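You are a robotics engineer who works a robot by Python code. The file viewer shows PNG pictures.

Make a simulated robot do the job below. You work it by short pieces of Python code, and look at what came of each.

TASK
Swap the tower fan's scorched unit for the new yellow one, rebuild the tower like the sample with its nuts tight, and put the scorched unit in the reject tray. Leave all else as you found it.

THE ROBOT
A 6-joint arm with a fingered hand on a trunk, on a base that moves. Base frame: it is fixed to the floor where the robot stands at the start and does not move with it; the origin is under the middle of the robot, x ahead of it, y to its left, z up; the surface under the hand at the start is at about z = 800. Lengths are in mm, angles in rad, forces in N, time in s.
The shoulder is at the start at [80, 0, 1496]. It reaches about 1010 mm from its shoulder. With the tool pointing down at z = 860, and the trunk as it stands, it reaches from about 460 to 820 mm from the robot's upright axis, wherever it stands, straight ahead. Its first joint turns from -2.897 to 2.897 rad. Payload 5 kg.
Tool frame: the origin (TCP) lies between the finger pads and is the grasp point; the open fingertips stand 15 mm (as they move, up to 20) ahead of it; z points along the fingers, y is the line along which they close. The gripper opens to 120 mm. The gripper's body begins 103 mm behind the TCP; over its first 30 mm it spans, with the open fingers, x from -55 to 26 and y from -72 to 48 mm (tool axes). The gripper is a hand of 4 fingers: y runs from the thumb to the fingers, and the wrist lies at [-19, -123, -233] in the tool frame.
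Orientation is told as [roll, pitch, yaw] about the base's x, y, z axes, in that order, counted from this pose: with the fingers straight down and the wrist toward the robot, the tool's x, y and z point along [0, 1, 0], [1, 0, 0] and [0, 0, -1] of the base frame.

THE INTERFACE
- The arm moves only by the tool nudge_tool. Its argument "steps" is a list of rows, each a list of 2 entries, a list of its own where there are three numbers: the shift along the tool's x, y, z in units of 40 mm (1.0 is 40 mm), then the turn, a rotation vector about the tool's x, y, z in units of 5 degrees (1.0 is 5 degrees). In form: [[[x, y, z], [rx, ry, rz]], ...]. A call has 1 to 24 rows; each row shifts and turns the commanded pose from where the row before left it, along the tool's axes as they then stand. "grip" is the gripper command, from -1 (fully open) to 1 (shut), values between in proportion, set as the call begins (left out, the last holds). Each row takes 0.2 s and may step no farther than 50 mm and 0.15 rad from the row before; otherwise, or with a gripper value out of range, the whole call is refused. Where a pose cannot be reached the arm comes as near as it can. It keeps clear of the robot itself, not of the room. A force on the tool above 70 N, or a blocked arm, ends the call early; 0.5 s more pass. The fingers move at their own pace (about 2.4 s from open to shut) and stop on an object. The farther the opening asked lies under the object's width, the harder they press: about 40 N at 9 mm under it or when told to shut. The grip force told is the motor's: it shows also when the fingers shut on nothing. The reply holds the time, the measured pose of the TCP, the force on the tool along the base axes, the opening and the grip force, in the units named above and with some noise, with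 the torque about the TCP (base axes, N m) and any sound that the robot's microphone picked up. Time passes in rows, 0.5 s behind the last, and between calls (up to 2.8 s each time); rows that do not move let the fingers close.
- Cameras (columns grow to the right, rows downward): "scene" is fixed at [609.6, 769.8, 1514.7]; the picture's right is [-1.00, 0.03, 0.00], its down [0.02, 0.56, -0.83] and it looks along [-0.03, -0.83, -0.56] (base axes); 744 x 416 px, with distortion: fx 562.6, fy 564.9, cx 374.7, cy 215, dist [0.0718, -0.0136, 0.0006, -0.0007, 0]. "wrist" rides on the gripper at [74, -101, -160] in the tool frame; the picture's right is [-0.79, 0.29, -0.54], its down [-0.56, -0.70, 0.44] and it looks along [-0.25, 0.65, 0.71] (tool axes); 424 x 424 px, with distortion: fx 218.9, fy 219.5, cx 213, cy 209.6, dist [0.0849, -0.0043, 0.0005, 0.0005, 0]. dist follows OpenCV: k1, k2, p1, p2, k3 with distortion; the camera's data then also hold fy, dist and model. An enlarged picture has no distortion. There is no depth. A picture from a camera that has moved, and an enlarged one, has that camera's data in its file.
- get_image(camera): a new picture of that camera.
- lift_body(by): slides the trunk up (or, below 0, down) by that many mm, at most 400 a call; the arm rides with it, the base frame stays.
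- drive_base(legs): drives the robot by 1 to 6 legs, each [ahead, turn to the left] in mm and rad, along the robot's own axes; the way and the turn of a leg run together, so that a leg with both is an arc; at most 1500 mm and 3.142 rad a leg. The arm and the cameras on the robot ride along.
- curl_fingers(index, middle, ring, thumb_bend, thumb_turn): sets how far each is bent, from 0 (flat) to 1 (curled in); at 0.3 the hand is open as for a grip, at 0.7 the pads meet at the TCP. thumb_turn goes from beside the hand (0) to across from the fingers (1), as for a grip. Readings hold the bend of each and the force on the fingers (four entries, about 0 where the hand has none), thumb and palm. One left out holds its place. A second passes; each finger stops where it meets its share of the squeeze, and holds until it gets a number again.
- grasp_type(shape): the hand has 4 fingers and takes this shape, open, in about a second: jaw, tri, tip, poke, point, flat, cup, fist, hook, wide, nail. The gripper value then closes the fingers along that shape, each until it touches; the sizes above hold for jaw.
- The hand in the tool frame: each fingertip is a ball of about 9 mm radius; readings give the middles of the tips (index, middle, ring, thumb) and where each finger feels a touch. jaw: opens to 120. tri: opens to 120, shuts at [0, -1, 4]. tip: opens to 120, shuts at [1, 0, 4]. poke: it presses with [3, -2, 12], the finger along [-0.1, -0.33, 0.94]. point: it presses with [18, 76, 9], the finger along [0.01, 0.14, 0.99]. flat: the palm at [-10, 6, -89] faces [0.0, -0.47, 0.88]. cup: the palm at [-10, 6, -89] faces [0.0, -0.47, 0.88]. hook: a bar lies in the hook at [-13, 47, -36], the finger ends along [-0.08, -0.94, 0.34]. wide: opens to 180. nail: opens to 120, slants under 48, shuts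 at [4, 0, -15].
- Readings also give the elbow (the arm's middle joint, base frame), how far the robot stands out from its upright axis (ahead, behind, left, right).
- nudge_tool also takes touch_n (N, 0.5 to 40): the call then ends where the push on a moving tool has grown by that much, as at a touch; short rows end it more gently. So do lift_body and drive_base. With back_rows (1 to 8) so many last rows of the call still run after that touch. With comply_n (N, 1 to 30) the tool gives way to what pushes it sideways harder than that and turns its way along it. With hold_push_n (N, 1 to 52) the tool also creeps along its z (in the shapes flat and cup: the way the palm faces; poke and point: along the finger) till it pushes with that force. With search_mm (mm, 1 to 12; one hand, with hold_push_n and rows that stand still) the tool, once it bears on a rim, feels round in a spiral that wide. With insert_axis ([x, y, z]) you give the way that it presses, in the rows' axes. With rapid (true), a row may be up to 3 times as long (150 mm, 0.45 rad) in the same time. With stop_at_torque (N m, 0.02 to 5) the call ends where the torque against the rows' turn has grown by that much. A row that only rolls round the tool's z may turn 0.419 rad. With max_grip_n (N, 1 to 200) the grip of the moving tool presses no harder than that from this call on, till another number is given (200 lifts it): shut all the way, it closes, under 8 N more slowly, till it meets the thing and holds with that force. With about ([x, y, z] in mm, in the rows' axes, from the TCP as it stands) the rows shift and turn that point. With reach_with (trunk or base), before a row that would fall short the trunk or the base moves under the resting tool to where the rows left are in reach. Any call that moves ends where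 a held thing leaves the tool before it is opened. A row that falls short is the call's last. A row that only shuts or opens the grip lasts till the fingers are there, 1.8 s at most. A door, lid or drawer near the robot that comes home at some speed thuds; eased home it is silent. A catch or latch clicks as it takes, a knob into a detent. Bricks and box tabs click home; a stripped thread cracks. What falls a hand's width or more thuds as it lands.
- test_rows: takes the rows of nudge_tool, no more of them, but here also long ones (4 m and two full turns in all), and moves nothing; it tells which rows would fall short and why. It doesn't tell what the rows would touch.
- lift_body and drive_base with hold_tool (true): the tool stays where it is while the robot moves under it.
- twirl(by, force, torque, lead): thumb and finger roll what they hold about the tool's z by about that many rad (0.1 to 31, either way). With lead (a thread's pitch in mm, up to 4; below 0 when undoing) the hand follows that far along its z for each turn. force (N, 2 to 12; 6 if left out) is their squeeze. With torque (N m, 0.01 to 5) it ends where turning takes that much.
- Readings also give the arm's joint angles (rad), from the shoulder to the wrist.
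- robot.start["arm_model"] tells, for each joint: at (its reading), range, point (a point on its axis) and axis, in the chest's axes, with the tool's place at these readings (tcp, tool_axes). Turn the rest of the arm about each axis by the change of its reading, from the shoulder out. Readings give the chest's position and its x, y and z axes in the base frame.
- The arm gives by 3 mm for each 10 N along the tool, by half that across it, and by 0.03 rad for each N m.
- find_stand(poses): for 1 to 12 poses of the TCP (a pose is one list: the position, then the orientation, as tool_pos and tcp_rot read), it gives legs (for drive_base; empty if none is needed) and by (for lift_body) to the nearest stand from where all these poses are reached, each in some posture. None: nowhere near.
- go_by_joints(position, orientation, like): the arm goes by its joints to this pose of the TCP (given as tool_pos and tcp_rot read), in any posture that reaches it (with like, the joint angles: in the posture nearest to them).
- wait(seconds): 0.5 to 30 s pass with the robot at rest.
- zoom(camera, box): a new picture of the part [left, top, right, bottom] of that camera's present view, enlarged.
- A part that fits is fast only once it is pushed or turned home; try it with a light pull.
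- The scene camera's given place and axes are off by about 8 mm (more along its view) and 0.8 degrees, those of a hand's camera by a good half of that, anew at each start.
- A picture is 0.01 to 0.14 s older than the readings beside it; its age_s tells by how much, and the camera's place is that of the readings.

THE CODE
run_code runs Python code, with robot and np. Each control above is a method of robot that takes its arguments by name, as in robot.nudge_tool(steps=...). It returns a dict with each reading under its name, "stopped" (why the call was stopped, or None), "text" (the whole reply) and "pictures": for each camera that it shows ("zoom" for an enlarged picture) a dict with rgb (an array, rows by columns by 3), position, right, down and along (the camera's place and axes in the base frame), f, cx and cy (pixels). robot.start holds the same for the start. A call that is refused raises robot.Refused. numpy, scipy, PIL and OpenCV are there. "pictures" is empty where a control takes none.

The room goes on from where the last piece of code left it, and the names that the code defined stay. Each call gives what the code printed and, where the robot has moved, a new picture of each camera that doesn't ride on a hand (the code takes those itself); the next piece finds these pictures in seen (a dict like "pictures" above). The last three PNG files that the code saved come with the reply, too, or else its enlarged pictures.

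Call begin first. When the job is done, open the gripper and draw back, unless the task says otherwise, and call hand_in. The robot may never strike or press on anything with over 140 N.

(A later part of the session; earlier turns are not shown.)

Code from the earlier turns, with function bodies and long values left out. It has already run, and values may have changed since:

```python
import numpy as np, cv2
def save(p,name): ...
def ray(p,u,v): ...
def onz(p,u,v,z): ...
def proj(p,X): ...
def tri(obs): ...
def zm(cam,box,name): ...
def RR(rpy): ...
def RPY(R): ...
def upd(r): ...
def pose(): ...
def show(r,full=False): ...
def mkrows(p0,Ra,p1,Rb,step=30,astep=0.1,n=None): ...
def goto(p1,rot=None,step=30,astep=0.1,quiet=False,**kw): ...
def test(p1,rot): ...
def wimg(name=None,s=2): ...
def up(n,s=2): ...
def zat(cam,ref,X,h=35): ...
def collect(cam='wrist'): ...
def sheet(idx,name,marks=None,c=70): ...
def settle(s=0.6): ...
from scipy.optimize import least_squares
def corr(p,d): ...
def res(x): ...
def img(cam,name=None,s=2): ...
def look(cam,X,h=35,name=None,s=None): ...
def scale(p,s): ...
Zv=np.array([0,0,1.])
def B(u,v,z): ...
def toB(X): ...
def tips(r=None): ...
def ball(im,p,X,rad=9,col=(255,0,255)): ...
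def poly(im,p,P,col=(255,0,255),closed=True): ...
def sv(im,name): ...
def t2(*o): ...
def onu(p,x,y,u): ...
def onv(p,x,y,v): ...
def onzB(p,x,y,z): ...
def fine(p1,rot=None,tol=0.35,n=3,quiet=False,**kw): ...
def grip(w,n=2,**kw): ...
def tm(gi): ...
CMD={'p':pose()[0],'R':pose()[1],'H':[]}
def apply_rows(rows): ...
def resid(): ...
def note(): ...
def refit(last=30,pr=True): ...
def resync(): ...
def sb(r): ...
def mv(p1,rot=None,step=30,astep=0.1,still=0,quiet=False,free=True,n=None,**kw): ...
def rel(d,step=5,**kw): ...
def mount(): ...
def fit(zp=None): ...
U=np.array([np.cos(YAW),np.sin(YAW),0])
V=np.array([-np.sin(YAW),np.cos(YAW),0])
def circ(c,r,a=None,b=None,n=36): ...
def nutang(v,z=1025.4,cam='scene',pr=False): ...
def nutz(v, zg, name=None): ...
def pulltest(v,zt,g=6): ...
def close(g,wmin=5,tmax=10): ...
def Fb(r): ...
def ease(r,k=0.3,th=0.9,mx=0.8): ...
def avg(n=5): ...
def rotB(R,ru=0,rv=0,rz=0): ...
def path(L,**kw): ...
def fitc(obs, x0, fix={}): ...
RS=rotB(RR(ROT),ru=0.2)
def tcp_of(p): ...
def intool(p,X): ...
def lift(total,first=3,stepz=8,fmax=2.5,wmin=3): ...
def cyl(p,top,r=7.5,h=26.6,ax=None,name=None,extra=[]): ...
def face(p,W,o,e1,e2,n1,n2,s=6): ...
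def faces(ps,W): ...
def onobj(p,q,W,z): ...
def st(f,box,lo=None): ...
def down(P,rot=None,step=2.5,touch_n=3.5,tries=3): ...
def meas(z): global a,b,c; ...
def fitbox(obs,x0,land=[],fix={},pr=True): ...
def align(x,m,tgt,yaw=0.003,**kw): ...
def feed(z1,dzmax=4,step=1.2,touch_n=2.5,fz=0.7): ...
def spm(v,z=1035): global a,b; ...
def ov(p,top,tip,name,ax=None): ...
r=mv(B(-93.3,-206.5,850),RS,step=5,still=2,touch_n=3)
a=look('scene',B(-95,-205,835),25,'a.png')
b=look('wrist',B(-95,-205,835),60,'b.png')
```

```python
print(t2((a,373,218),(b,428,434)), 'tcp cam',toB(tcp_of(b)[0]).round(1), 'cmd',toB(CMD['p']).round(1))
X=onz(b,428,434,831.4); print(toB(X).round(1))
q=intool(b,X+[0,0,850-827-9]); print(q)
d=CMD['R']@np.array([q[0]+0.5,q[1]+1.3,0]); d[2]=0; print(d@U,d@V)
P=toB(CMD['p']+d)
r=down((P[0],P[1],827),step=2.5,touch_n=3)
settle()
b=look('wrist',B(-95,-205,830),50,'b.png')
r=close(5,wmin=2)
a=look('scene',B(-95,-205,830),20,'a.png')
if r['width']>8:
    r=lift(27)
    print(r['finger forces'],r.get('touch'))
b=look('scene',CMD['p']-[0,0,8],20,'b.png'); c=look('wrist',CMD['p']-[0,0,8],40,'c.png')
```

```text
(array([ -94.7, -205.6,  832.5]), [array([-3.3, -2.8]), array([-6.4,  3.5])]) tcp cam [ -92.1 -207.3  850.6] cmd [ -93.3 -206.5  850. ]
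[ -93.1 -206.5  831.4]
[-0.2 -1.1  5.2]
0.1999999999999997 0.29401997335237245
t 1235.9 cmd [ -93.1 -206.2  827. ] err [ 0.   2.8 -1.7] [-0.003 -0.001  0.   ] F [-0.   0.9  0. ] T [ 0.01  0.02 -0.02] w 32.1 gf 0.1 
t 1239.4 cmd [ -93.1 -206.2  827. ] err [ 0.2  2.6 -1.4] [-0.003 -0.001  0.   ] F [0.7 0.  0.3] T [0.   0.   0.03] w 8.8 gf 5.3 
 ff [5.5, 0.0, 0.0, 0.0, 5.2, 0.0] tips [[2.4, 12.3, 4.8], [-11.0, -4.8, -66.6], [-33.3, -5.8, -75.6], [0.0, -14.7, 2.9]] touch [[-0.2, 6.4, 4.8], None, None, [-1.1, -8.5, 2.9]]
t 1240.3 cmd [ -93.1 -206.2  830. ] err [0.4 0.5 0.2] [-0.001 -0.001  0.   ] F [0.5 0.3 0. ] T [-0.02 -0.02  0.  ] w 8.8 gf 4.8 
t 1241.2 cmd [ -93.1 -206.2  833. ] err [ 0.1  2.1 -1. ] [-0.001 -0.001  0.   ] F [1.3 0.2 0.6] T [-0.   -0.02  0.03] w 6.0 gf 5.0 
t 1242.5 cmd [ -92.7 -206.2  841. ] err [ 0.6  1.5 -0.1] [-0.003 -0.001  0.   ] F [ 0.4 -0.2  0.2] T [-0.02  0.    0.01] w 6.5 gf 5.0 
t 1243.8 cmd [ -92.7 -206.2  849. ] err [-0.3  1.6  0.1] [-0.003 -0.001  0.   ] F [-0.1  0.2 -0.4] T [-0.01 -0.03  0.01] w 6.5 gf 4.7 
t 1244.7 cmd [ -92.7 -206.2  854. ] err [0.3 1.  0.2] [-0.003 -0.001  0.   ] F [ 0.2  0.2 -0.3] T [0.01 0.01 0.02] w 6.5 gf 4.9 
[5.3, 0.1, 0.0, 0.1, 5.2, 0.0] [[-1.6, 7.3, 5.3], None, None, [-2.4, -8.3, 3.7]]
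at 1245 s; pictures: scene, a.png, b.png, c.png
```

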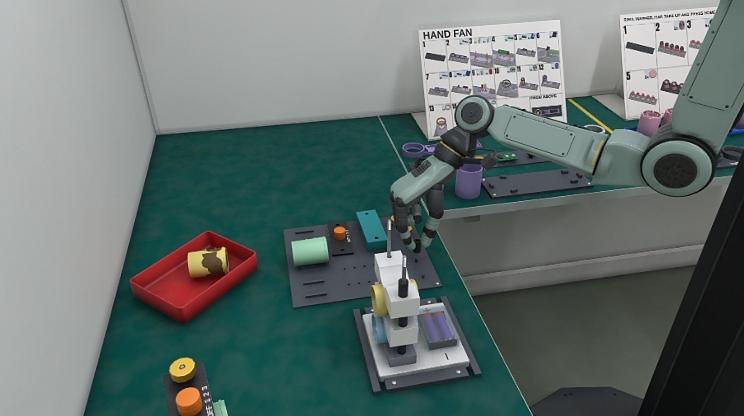

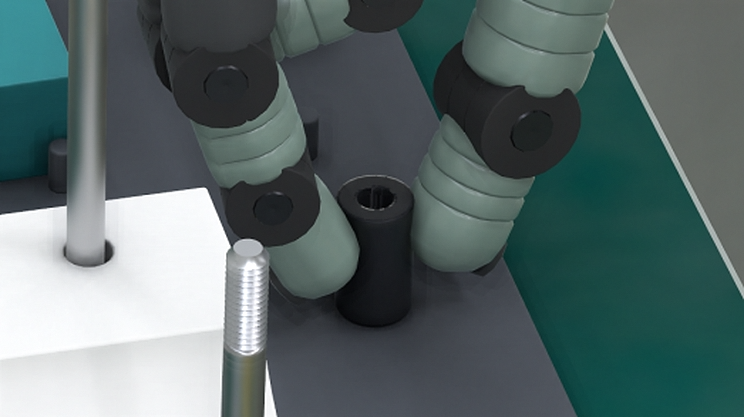

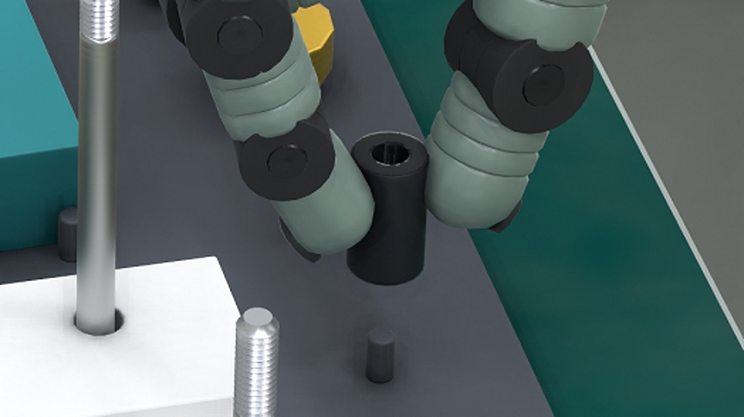

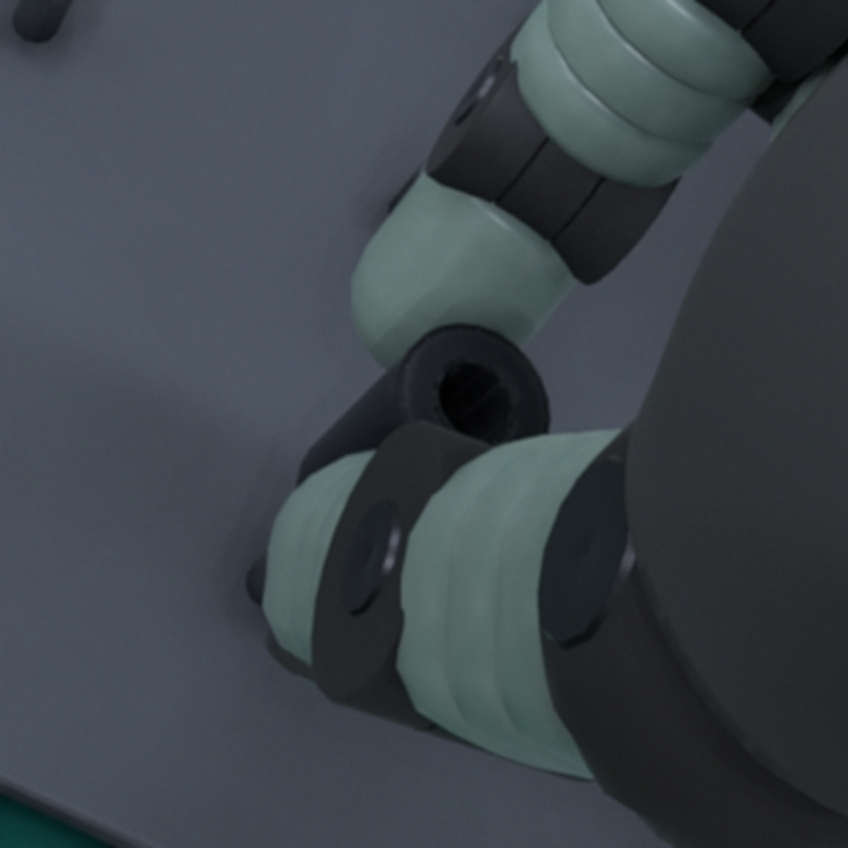

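```python
top,e=tri([(b,390,154),(c,477,398)]); print(toB(top).round(2),e, intool(c,top-[0,0,9]))
print('pin',onzB(b,381,334,814.5), 'pin base',onzB(b,380,377,804.5))
cyl(b,top,h=25.8,name='a.png'); cyl(c,top,h=25.8,name='b.png',extra=[(B(-95.4,-205,804.5),2.7)]);
```

```text
[ -95.38 -206.46  858.8 ] [array([-2. , -1.8]), array([-5.1,  2.6])] [-2.5 -1.7  4.5]
pin [ -96.  -207.   814.5] pin base [ -96.  -206.2  804.5]
at 1245 s; pictures: a.png, b.png
```

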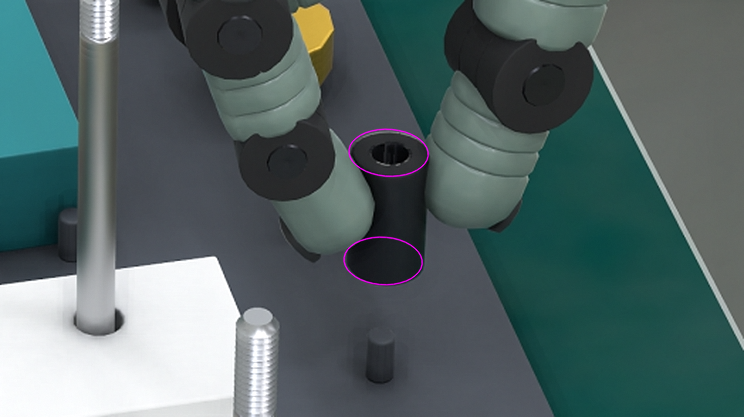

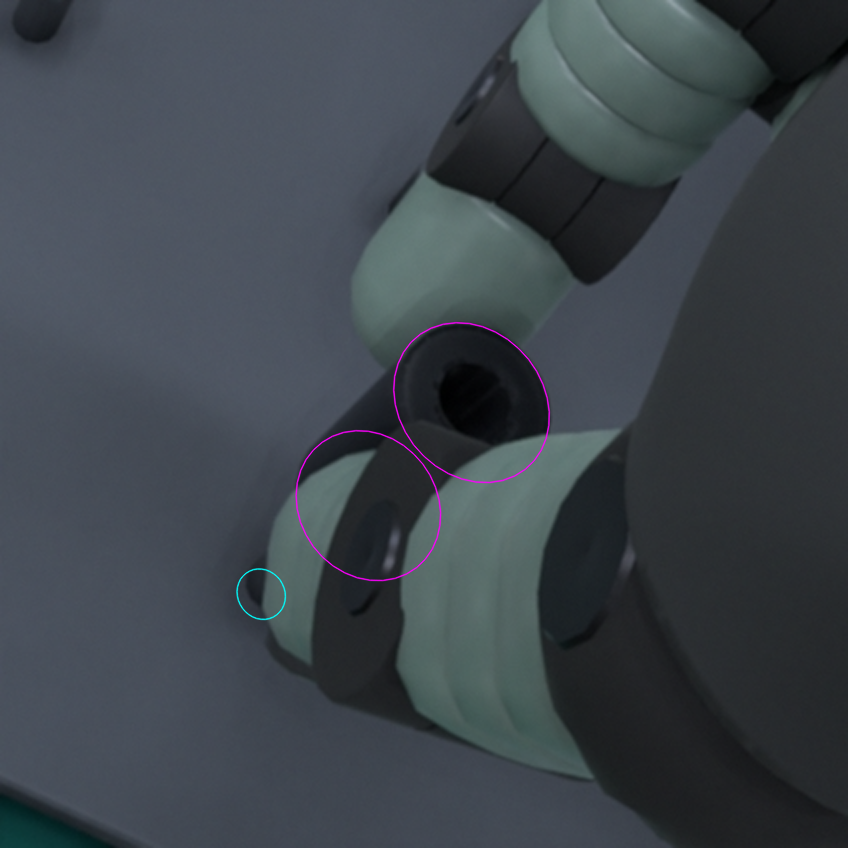

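```python
r=rel([-0.1,0.3,-14],step=2.5,still=1,free=False)
r=feed(827,dzmax=4.5,step=1.0,touch_n=2.0,fz=0.8)
a=look('scene',B(-95,-205,825),20,'a.png')
if CMD['p'][2]<829:
    grip(30,n=3)
    r=rel([0,-2.2,827-CMD['p'][2]],step=1,still=2,free=False)
    b=look('wrist',B(-95,-205,830),50,'b.png')
```

```text
t 1246.4 cmd [ -92.8 -205.9  840. ] err [-0.5  0.4 -1.3] [-0.003 -0.001  0.   ] F [-0.3 -0.1 -0.2] T [-0.04 -0.    0.01] w 6.6 gf 4.6 
t 1248.0 cmd [ -92.8 -205.9  835.5] err [ 0.7  2.4 -0.2] [-0.003 -0.001  0.   ] F [ 0.1 -0.1 -0.1] T [-0.02 -0.02  0.01] w 7.0 gf 4.8 
t 1249.6 cmd [ -92.8 -205.9  831. ] err [0.5 0.2 1.9] [-0.003 -0.001  0.   ] F [ 0.3 -0.1  0. ] T [ 0.    0.01 -0.02] w 7.0 gf 5.1 
t 1251.0 cmd [ -92.8 -205.9  827. ] err [ 0.   0.5 -0.6] [-0.003 -0.001  0.   ] F [0.5 0.3 0.2] T [ 0.02 -0.02  0.03] w 7.0 gf 5.0 
t 1252.9 cmd [ -92.8 -205.9  827. ] err [-0.1  0.3 -0.6] [-0.003 -0.001  0.   ] F [0.3 0.  0.1] T [ 0.    0.   -0.01] w 27.7 gf 0.1 
t 1254.0 cmd [ -92.8 -208.1  827. ] err [-1.   0.9  0.3] [-0.003 -0.001  0.   ] F [ 0.2 -0.  -0.3] T [-0.01 -0.02  0.02] w 27.7 gf 0.1
at 1254 s; pictures: scene, a.png, b.png
```

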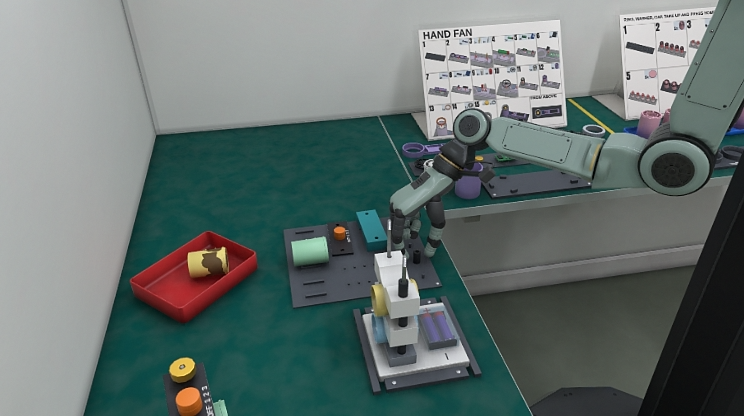

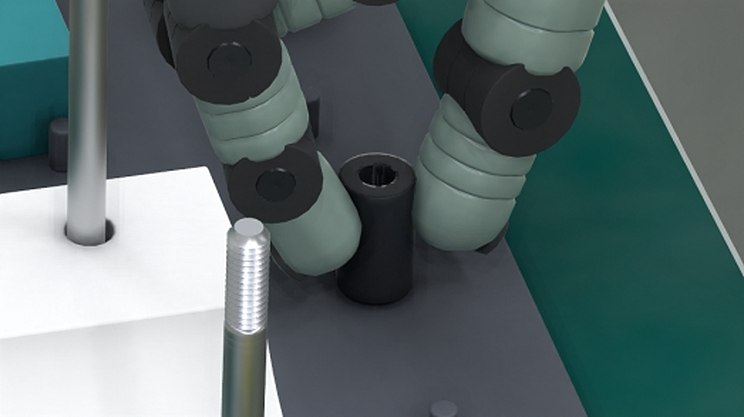

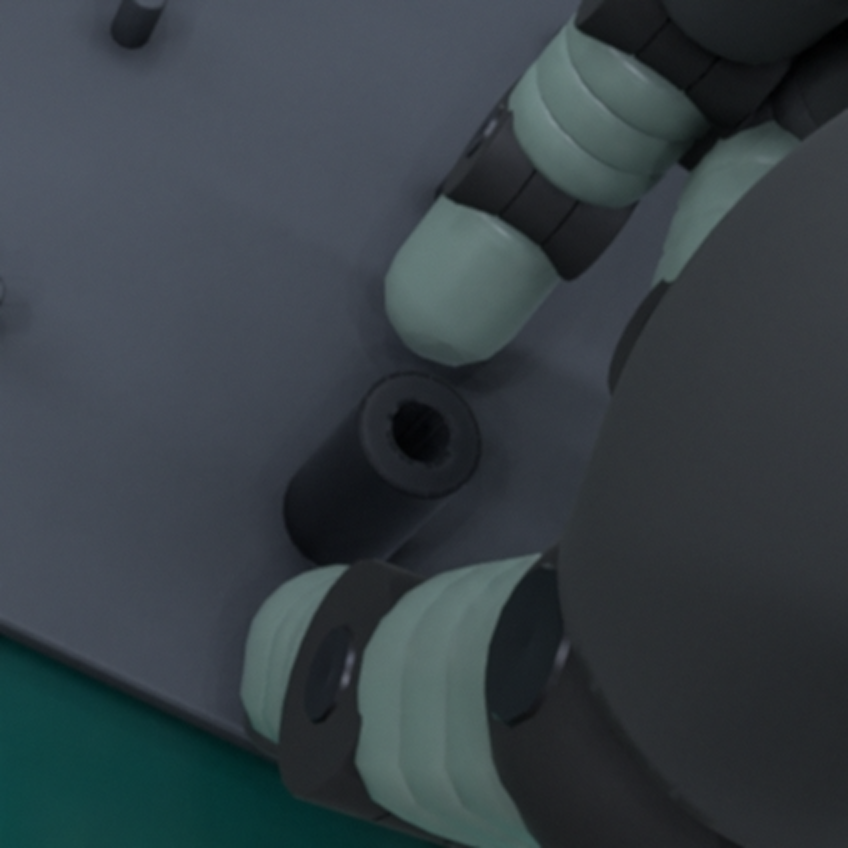

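```python
X=onz(b,421,433,830.6); q=intool(b,X-[0,0,9]); print(toB(X).round(1),q)
d=CMD['R']@np.array([q[0]-0.2,q[1]+0.8,0]); d[2]=0; print(d@U,d@V)
if np.linalg.norm(d)>0.5: mv(CMD['p']+d,still=2,free=False)
r=close(5,wmin=2)
if r['width']>9.5:
    r=lift(27)
    print(r['finger forces'],r.get('touch'))
b=look('scene',CMD['p']-[0,0,8],20,'b.png'); c=look('wrist',CMD['p']-[0,0,8],40,'c.png')
```

```text
[ -96.  -204.6  830.6] [ 0.2 -1.4  5.3]
-0.599999999999999 -5.1432310081420425e-17
t 1254.7 cmd [ -93.4 -208.1  827. ] err [-0.5  1.   0.4] [-0.003 -0.001  0.   ] F [-0.1 -0.3  0.2] T [ 0.01 -0.01  0.03] w 27.7 gf 0.1 
t 1256.9 cmd [ -93.4 -208.1  827. ] err [-0.1  1.1  0.2] [-0.002 -0.003  0.   ] F [ 2.3  0.2 -0.3] T [-0.02 -0.04 -0.01] w 7.9 gf 5.2 
 ff [6.4, 0.0, 0.0, 0.1, 4.0, 0.0] tips [[2.3, 12.7, 5.3], [-11.2, -2.8, -67.0], [-33.3, -5.9, -76.4], [0.2, -16.4, 2.7]] touch [[1.4, 5.9, 6.0], None, None, [1.9, -7.4, 3.8]]
at 1257 s; pictures: scene, b.png, c.png
```

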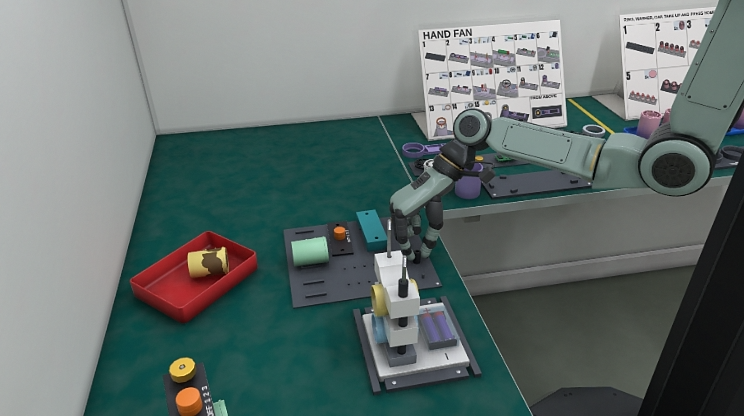

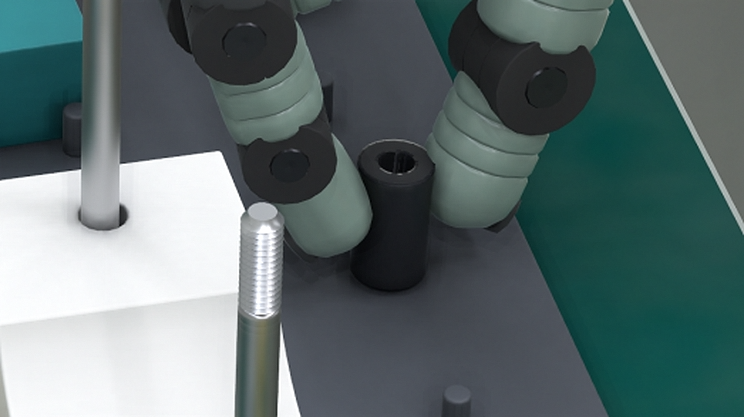

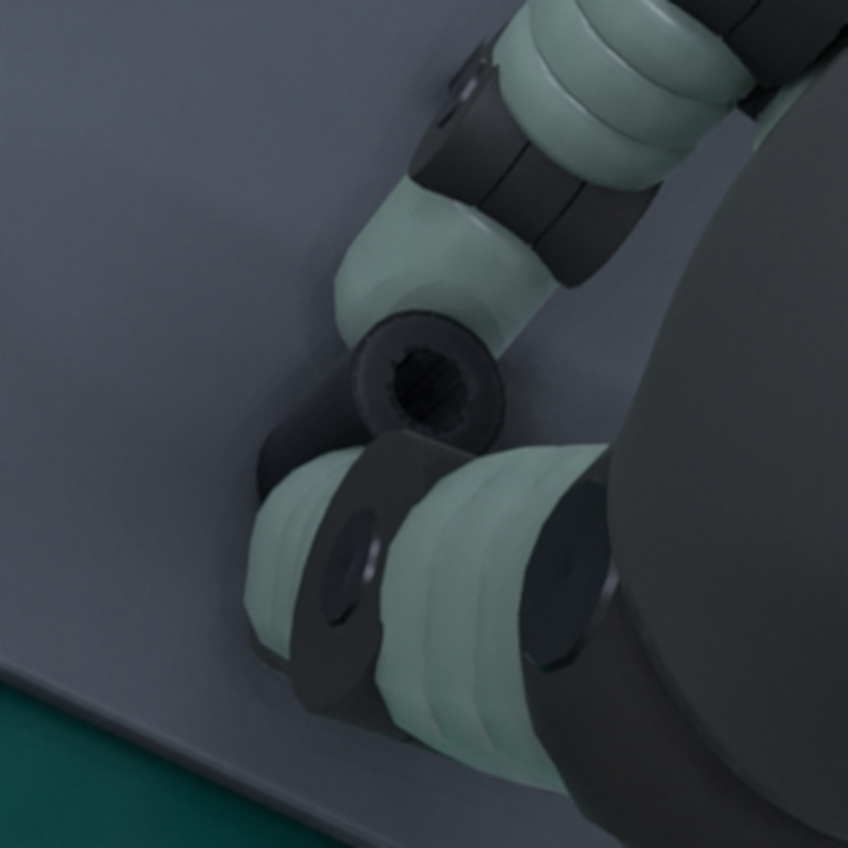

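```python
r=rel([1.4,0,0],step=0.7,still=3,free=False)
r=lift(27)
print(r['finger forces'],r.get('touch'),r['fingertips'])
b=look('scene',CMD['p']-[0,0,8],20,'b.png'); c=look('wrist',CMD['p']-[0,0,8],40,'c.png')
```

```text
t 1258.2 cmd [ -92.  -208.1  827. ] err [-0.1  1.7 -0.9] [-0.003 -0.001  0.   ] F [1.4 0.5 0.3] T [-0.02 -0.04 -0.02] w 8.0 gf 5.0 
t 1259.1 cmd [ -91.6 -208.1  830. ] err [ 0.7  1.8 -1.2] [-0.003 -0.001  0.   ] F [ 0.6  0.2 -0. ] T [-0.02 -0.05 -0.01] w 8.0 gf 4.3 
t 1260.0 cmd [ -91.6 -208.1  833. ] err [ 0.1  1.1 -1.3] [-0.003 -0.001  0.   ] F [ 0.   0.1 -0.1] T [-0.01  0.    0.04] w 8.2 gf 5.1 
t 1261.5 cmd [ -91.6 -208.1  841. ] err [ 0.8  1.5 -2.2] [-0.003 -0.001  0.   ] F [ 0.2 -0.2  0.2] T [-0.03  0.01 -0.01] w 7.0 gf 3.0 
t 1262.9 cmd [ -91.6 -208.1  849. ] err [ 0.2  2.3 -1. ] [-0.003 -0.001  0.   ] F [-0.  -0.3  0.1] T [-0.   -0.02 -0.02] w 6.5 gf 2.2 
t 1263.7 cmd [ -91.6 -208.1  854. ] err [1. 1. 0.] [-0.003 -0.001  0.   ] F [-0.  -0.2  0.1] T [-0.01 -0.01  0.02] w 6.5 gf 3.2 
[3.5, 0.0, 0.0, 0.0, 3.5, 0.0] [[1.2, 5.2, 5.4], None, None, [1.3, -8.7, 4.5]] [[1.8, 12.5, 5.6], [-10.6, -4.4, -63.5], [-33.0, -6.2, -72.9], [0.5, -16.6, 4.0]]
at 1264 s; pictures: scene, b.png, c.png
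```

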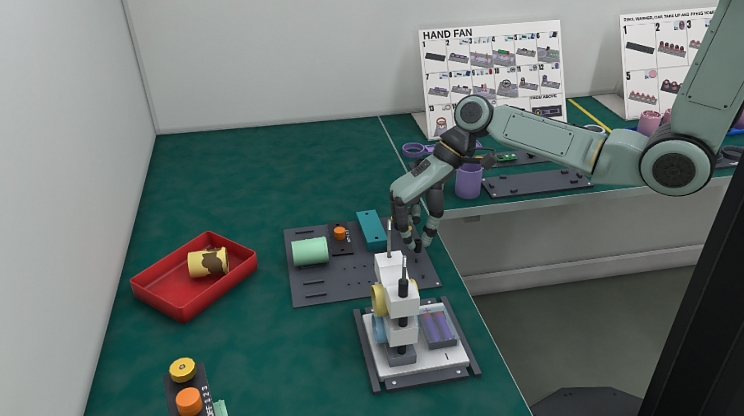

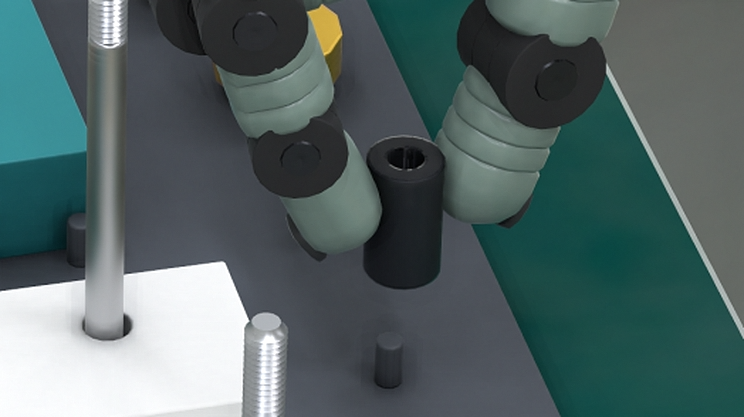

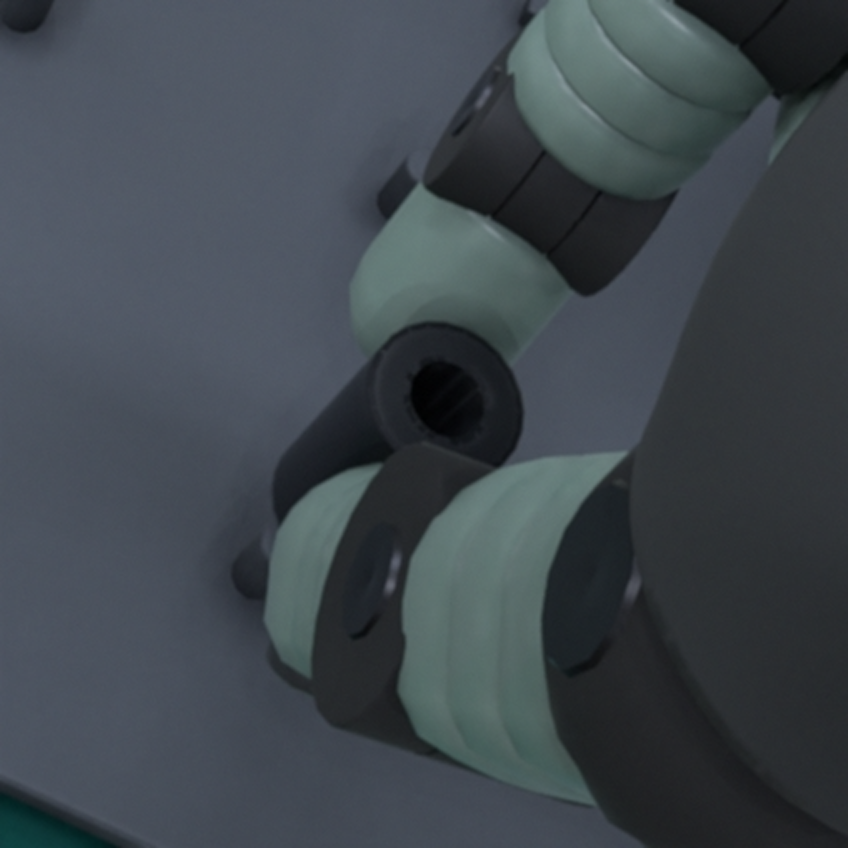

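```python
for i in range(4):
    r=settle(0.7); print(r['width'],r['finger_force'],r['finger forces'],r.get('touch'))
c=look('wrist',CMD['p']-[0,0,8],40,'c.png')
```

```text
6.5 3.3 [3.6, 0.0, 0.0, 0.0, 3.5, 0.0] [[1.0, 5.2, 5.3], None, None, [0.5, -8.7, 3.8]]
6.5 2.8 [3.5, 0.1, 0.0, 0.0, 3.5, 0.0] [[0.2, 4.9, 5.2], None, None, [2.0, -9.0, 4.4]]
6.5 3.1 [3.7, 0.1, 0.1, 0.0, 3.5, 0.0] [[1.2, 5.0, 5.0], None, None, [2.5, -8.6, 3.8]]
6.5 3.1 [3.6, 0.0, 0.1, 0.0, 3.5, 0.1] [[1.1, 5.1, 4.6], None, None, [1.8, -9.0, 4.0]]
at 1267 s; pictures: scene, c.png
```

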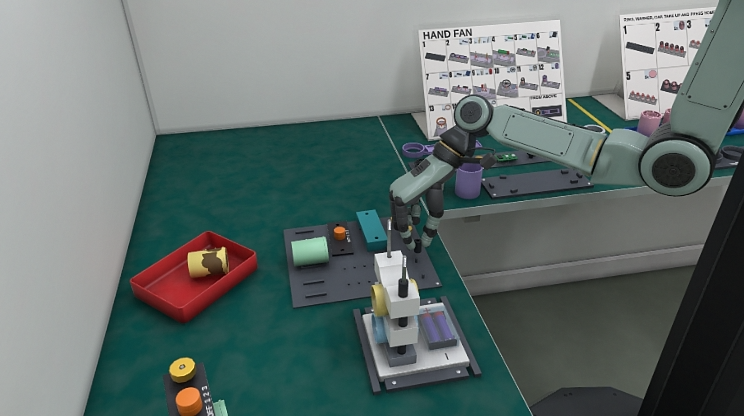

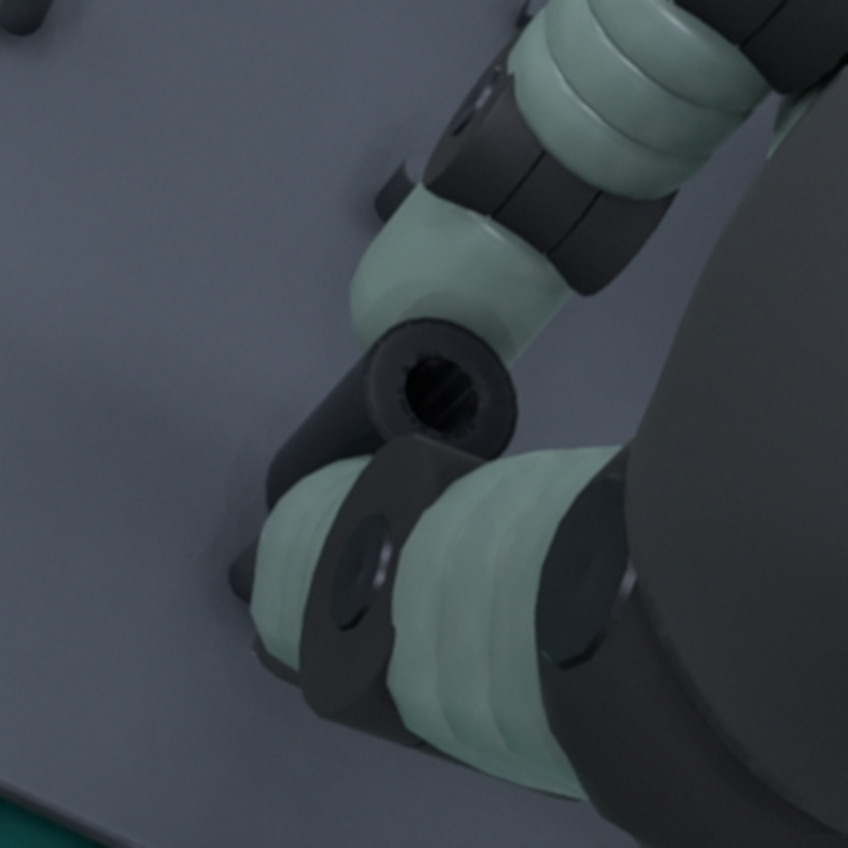

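```python
r=path([((-91.6,-208,900),10),((-80,-190,1075),16),((-5,-60,1078),12),((2,-50,1072),6),((5,-46,1066),4),((3.5,-48,1060),3)])
refit(4)
r=mv(B(3.5,-47.5,1056),step=2,still=2,touch_n=2.5)
print(r['finger forces'],r.get('touch'))
spm(-45.4,1040)
```

```text
t 1268.0 cmd [ -91.6 -208.   900. ] err [-0.4  1.2 -0.2] [-0.003 -0.001  0.   ] F [-1.1 -1.  -0.8] T [-0.   -0.01  0.01] w 5.7 gf 3.1 
t 1270.8 cmd [ -80. -190. 1075.] err [ 0.8  1.7 -0.2] [-0.003 -0.006 -0.001] F [ 0.8 -0.4 -0.5] T [ 0.   -0.03 -0.04] w 9.7 gf 2.8 
t 1273.7 cmd [  -5.  -60. 1078.] err [ 1.4  2.2 -0.2] [-0.002 -0.     0.   ] F [-0.  -0.6 -0.4] T [-0.04  0.02  0.01] w 9.7 gf 2.8 
t 1274.6 cmd [   2.  -50. 1072.] err [ 0.8  1.2 -0.5] [-0.002 -0.002  0.   ] F [-0.   0.3  0.2] T [-0.01  0.01  0.01] w 9.7 gf 2.9 
t 1275.4 cmd [   5.  -46. 1066.] err [ 1.7  1.  -0.1] [-0.002 -0.     0.   ] F [0.  0.2 0.6] T [-0.02 -0.02 -0.01] w 9.7 gf 3.0 
t 1276.3 cmd [   3.5  -48.  1060. ] err [ 2.8  0.4 -0.3] [-0.002 -0.002  0.   ] F [-0.   0.3  0.7] T [ 0.04  0.   -0.01] w 9.7 gf 2.7 
refit 4 [ 1.4417  1.4826 -0.275  -0.0019 -0.0014  0.0004] rms [0.7644 0.5742 0.1478 0.0002 0.001  0.    ]
t 1277.5 cmd [   3.5  -47.5 1056. ] err [-0.3  0.2 -0.7] [ 0.    -0.001  0.   ] F [ 0.2 -0.2 -0.1] T [-0.02  0.02 -0.02] w 9.7 gf 3.1 
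[3.7, 0.1, 0.0, 0.1, 3.9, 0.0] [[0.8, 4.9, 4.5], None, None, [1.3, -9.4, 4.5]]
at 1278 s; pictures: scene, a.png, b.png
```

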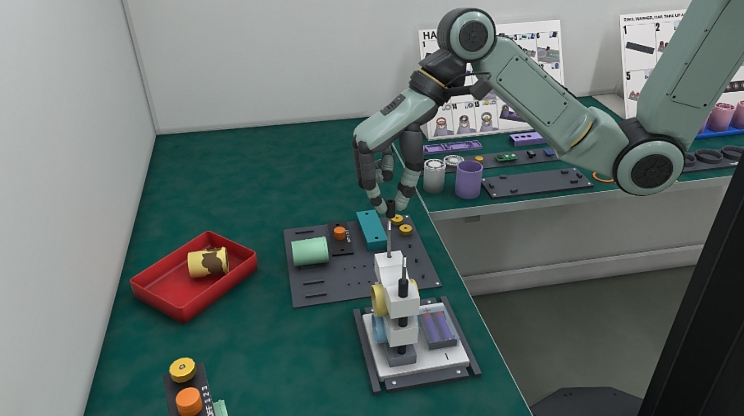

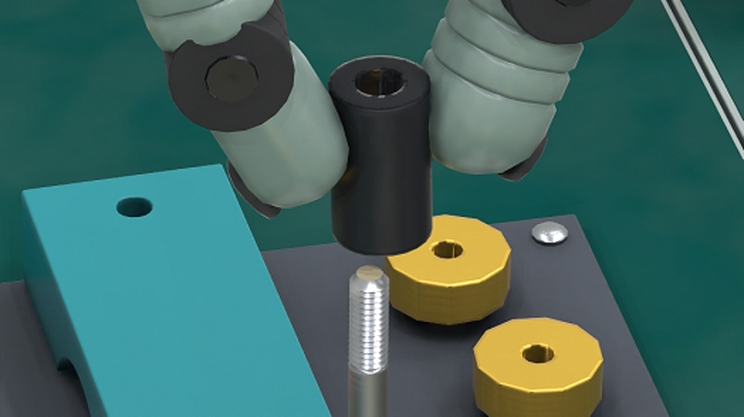

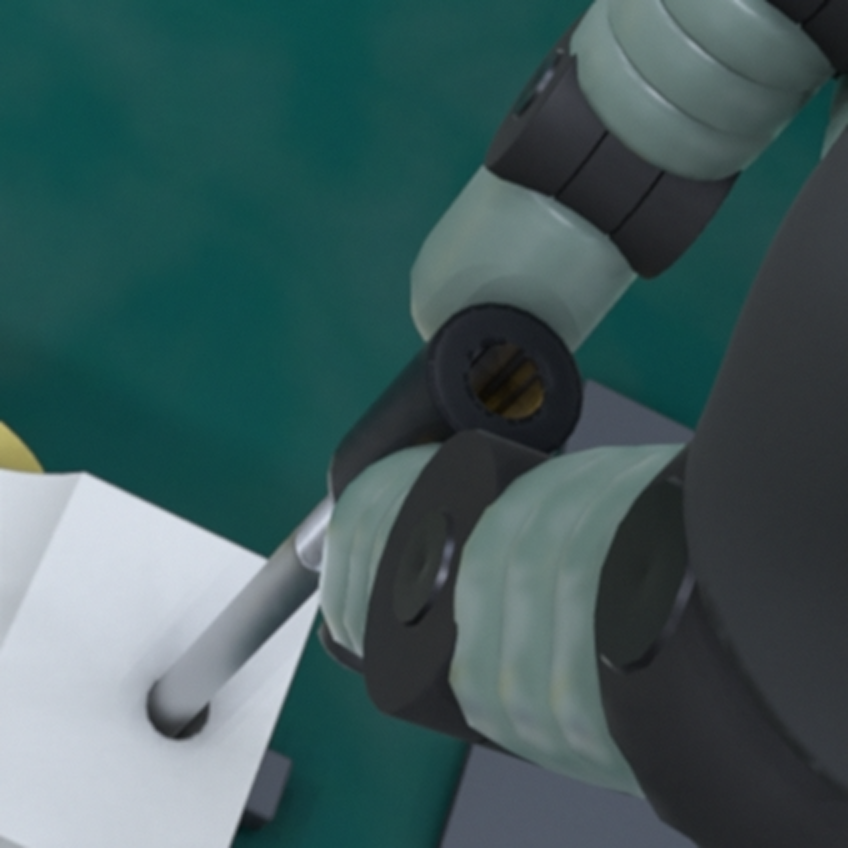

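```python
top,e=tri([(a,380,82),(b,507,382)]); print(toB(top).round(2),e)
print('rod tip',onzB(a,369.5,273,1028.0))
print('hole',onzB(b,178,707,955.8))
def ov(p,top,tip,name,ax=None):
    im=cyl(p,top,h=25.8,ax=ax,extra=[(tip,3.0),(tip-[0,0,20],3.0),(tip-[0,0,72.2],3.0)])
    sv(im,name)
ax=Zv+0.04*U
ov(a,top,B(0,-45.4,1028),'a.png',ax); ov(b,top,B(0,-45.4,1028),'b.png',ax)
```

```text
[  -2.17  -47.46 1059.7 ] [array([5. , 4.1]), array([ 9. , -5.9])]
rod tip [   0.1  -46.  1028. ]
hole [ -2.4 -46.  955.8]
at 1278 s; pictures: a.png, b.png
```

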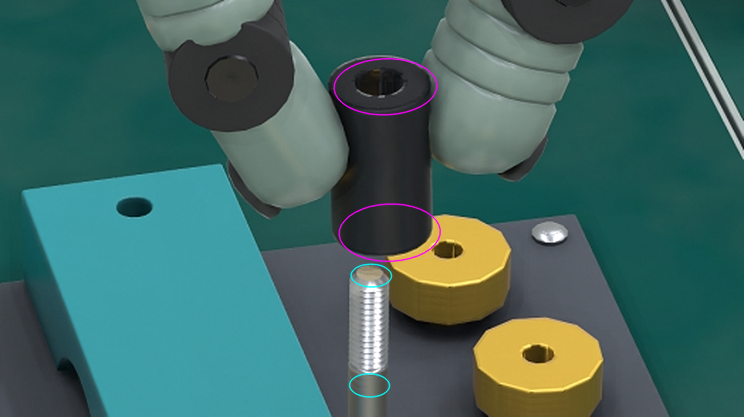

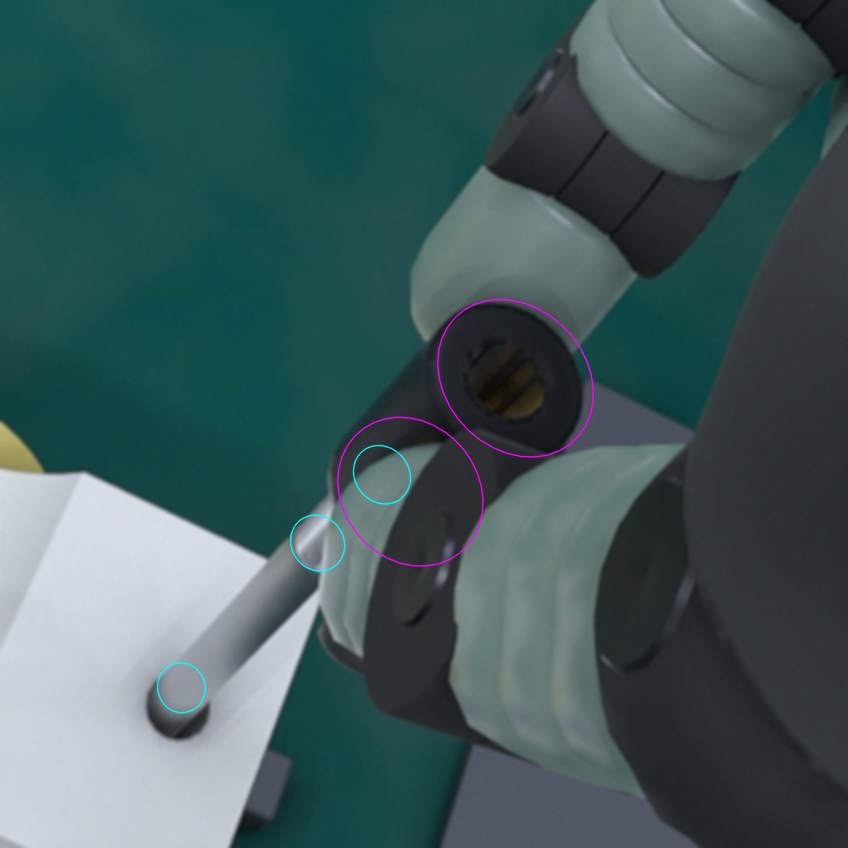

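```python
def fixcam(p,obs):
    def f(x): 
        q=dict(p); q['position']=p['position']+x
        return np.r_[np.concatenate([proj(q,X)-px for X,px in obs])/1.5,x/1.5]
    x=least_squares(f,np.zeros(3)).x; q=dict(p); q['position']=p['position']+x; print('camfix',x.round(2),f(x).round(1)); return q
b2=fixcam(b,[(B(-1.1,-46.0,955.8),(178,707)),(B(0,-45.7,1008+3),(318,545))])
top,e=tri([(a,380,82),(b2,507,382)]); print(toB(top).round(2),e)
ax=Zv+0.025*U
ov(a,top,B(0,-45.7,1028),'a.png',ax); ov(b2,top,B(0,-45.7,1028),'b.png',ax)
```

```text
camfix [0.72 0.02 1.72] [-1.9 -0.2  1.7  0.1  0.5  0.   1.1]
[  -1.56  -47.34 1060.4 ] [array([1.2, 1. ]), array([ 2.1, -1.4])]
at 1278 s; pictures: a.png, b.png
```

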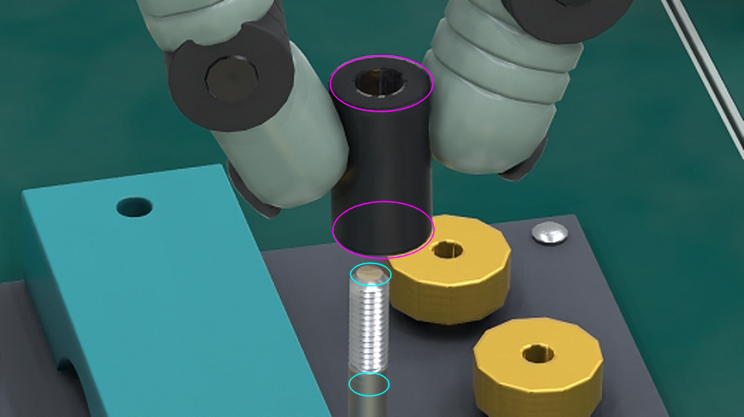

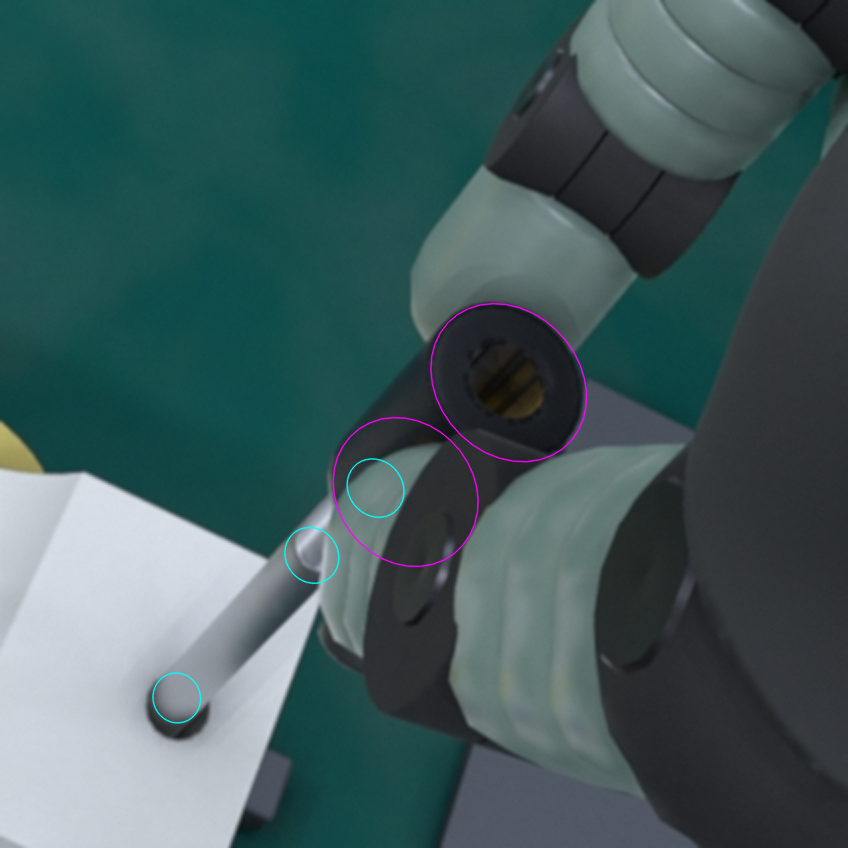

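```python
r=rel([1.9,1.3,-3],step=1.5,still=2,free=False)
a=look('scene',B(0,-45.7,1035),20,'c.png')
r=feed(1040,dzmax=4,step=1.0,touch_n=2.0,fz=0.8)
print(r['finger forces'],r.get('touch'))
spm(-45.7,1030)
```

```text
t 1278.6 cmd [   5.4  -46.2 1053. ] err [ 1.4 -0.8 -0.7] [ 0.    -0.001  0.   ] F [ 0.1 -0.3 -0. ] T [-0.05  0.03  0.03] w 9.2 gf 3.2 
t 1280.0 cmd [   5.4  -46.2 1049. ] err [0.4 0.8 0. ] [ 0.    -0.001  0.   ] F [ 0.3  0.2 -0.2] T [0.01 0.01 0.03] w 8.1 gf 2.8 
t 1281.4 cmd [   5.4  -46.2 1045. ] err [-0.7 -0.4  0. ] [ 0.    -0.001  0.   ] F [ 0.  -0.4 -0.1] T [ 0.02 -0.02  0.  ] w 8.0 gf 2.6 
t 1282.8 cmd [   5.4  -46.2 1041. ] err [-0.9  1.6  0.1] [ 0.    -0.001  0.   ] F [-0.  -0.1  0.1] T [0.   0.01 0.01] w 8.0 gf 2.9 
t 1283.6 cmd [   5.4  -46.2 1040. ] err [-1.6 -0.1 -2.1] [ 0.    -0.001  0.   ] F [ 0.2  0.6 -0.2] T [ 0.02 -0.   -0.03] w 8.0 gf 2.7 
[3.4, 0.0, 0.0, 0.0, 3.5, 0.0] [[0.9, 4.7, 4.7], None, None, [1.4, -8.7, 3.8]]
at 1284 s; pictures: scene, c.png, a.png, b.png
```

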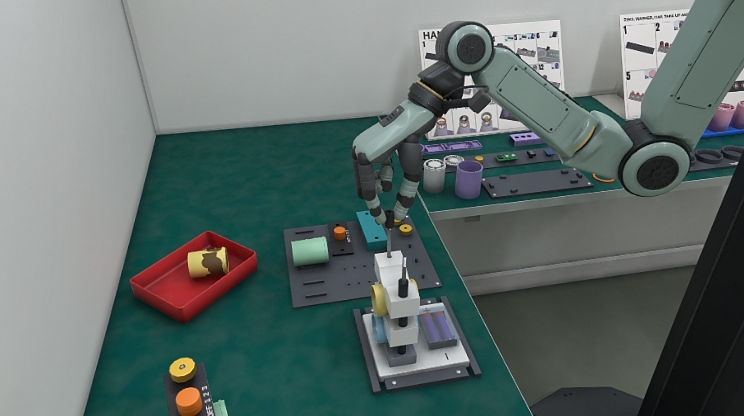

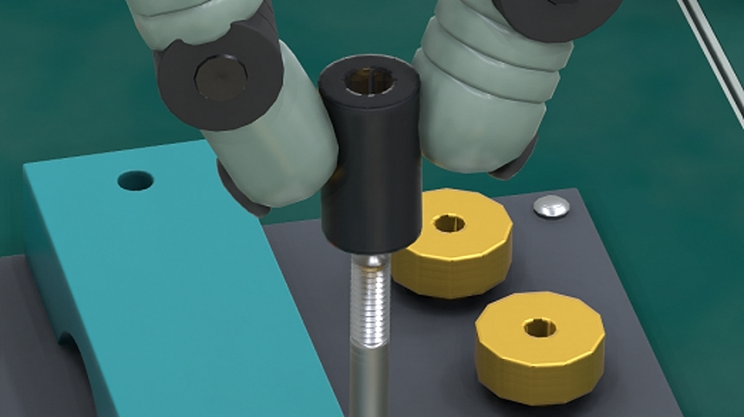

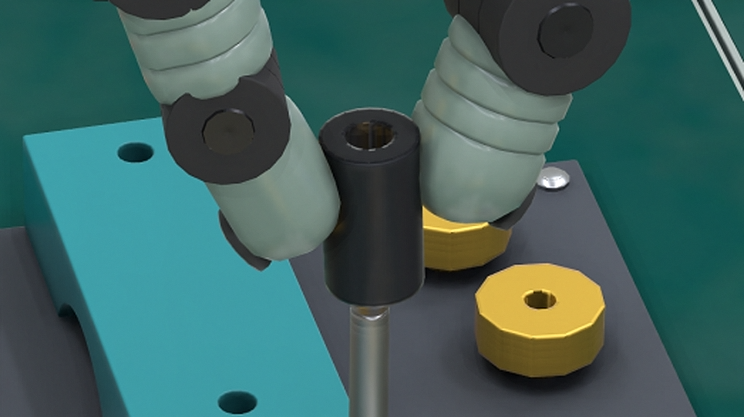

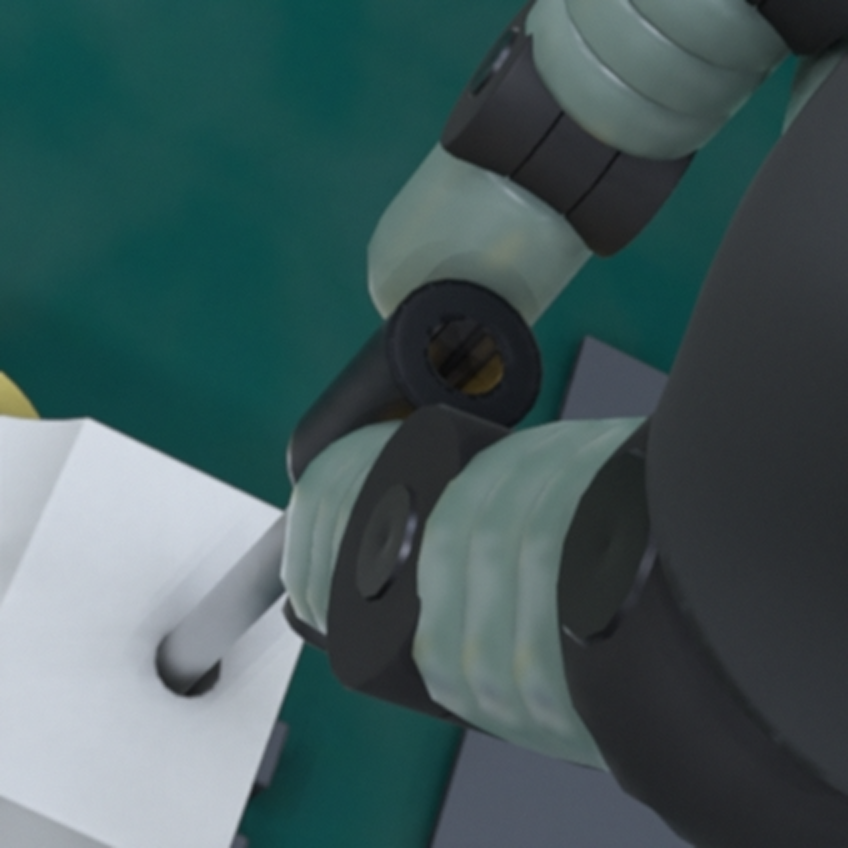

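```python
r=feed(1022,dzmax=6,step=1.5,touch_n=3,fz=0.9)
if CMD['p'][2]<1022.1: r=feed(980,dzmax=9,step=2.2,touch_n=3,fz=0.9)
if CMD['p'][2]<980.1: r=feed(976,dzmax=1.4,step=0.7,touch_n=2.5,fz=0.8)
print(r['finger forces'],r.get('touch'))
a=look('scene',B(0,-46,975),30,'a.png')
```

```text
t 1285.1 cmd [   5.4  -46.2 1034. ] err [-1.5 -0.7 -1.5] [ 0.    -0.001  0.   ] F [0.1 0.5 0.3] T [ 0.01 -0.    0.02] w 8.0 gf 3.0 
t 1286.6 cmd [   5.4  -46.2 1028. ] err [-0.6 -0.3 -0.7] [ 0.    -0.001  0.   ] F [ 0.6  0.1 -0.1] T [0.   0.01 0.01] w 7.9 gf 2.9 
t 1288.0 cmd [   5.4  -46.2 1022. ] err [-0.6  0.1 -1.3] [ 0.    -0.001  0.   ] F [-0.1 -0.1 -0.1] T [0.01 0.03 0.01] w 7.9 gf 2.9 
t 1289.6 cmd [   5.4  -46.2 1013. ] err [-1.5  0.2 -0.5] [ 0.    -0.001  0.   ] F [ 0.2 -0.2 -0.3] T [-0.   -0.02  0.  ] w 7.9 gf 3.0 
t 1291.2 cmd [   5.4  -46.2 1004. ] err [ 0.4  0.  -1.2] [ 0.    -0.001  0.   ] F [-0.4 -0.2  0.1] T [ 0.01  0.01 -0.01] w 7.9 gf 3.0 
t 1292.8 cmd [  5.4 -46.2 995. ] err [-0.4 -1.  -0.7] [ 0.    -0.001  0.   ] F [-0.4  0.1  0.5] T [-0.01  0.    0.01] w 7.9 gf 3.2 
t 1294.5 cmd [  5.4 -46.2 986. ] err [-0.5 -2.3 -2.3] [ 0.    -0.001  0.   ] F [-0.1  0.2 -0.2] T [-0.03  0.01  0.  ] w 7.9 gf 2.9 
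t 1295.7 cmd [  5.4 -46.2 980. ] err [-0.9  1.4 -1.9] [ 0.    -0.001  0.   ] F [-0.4  0.3 -0. ] T [-0.01 -0.02 -0.03] w 7.9 gf 2.8 
t 1296.7 cmd [  5.4 -46.2 978.6] err [-0.7 -1.5 -1.8] [ 0.002 -0.003 -0.001] F [0.3 0.  1.2] T [-0.01 -0.01  0.  ] w 7.9 gf 2.8 
HALT
[3.6, 0.0, 0.0, 0.1, 3.5, 0.0] [[1.5, 5.1, 5.2], None, None, [1.6, -8.6, 3.8]]
at 1297 s; pictures: scene, a.png
```

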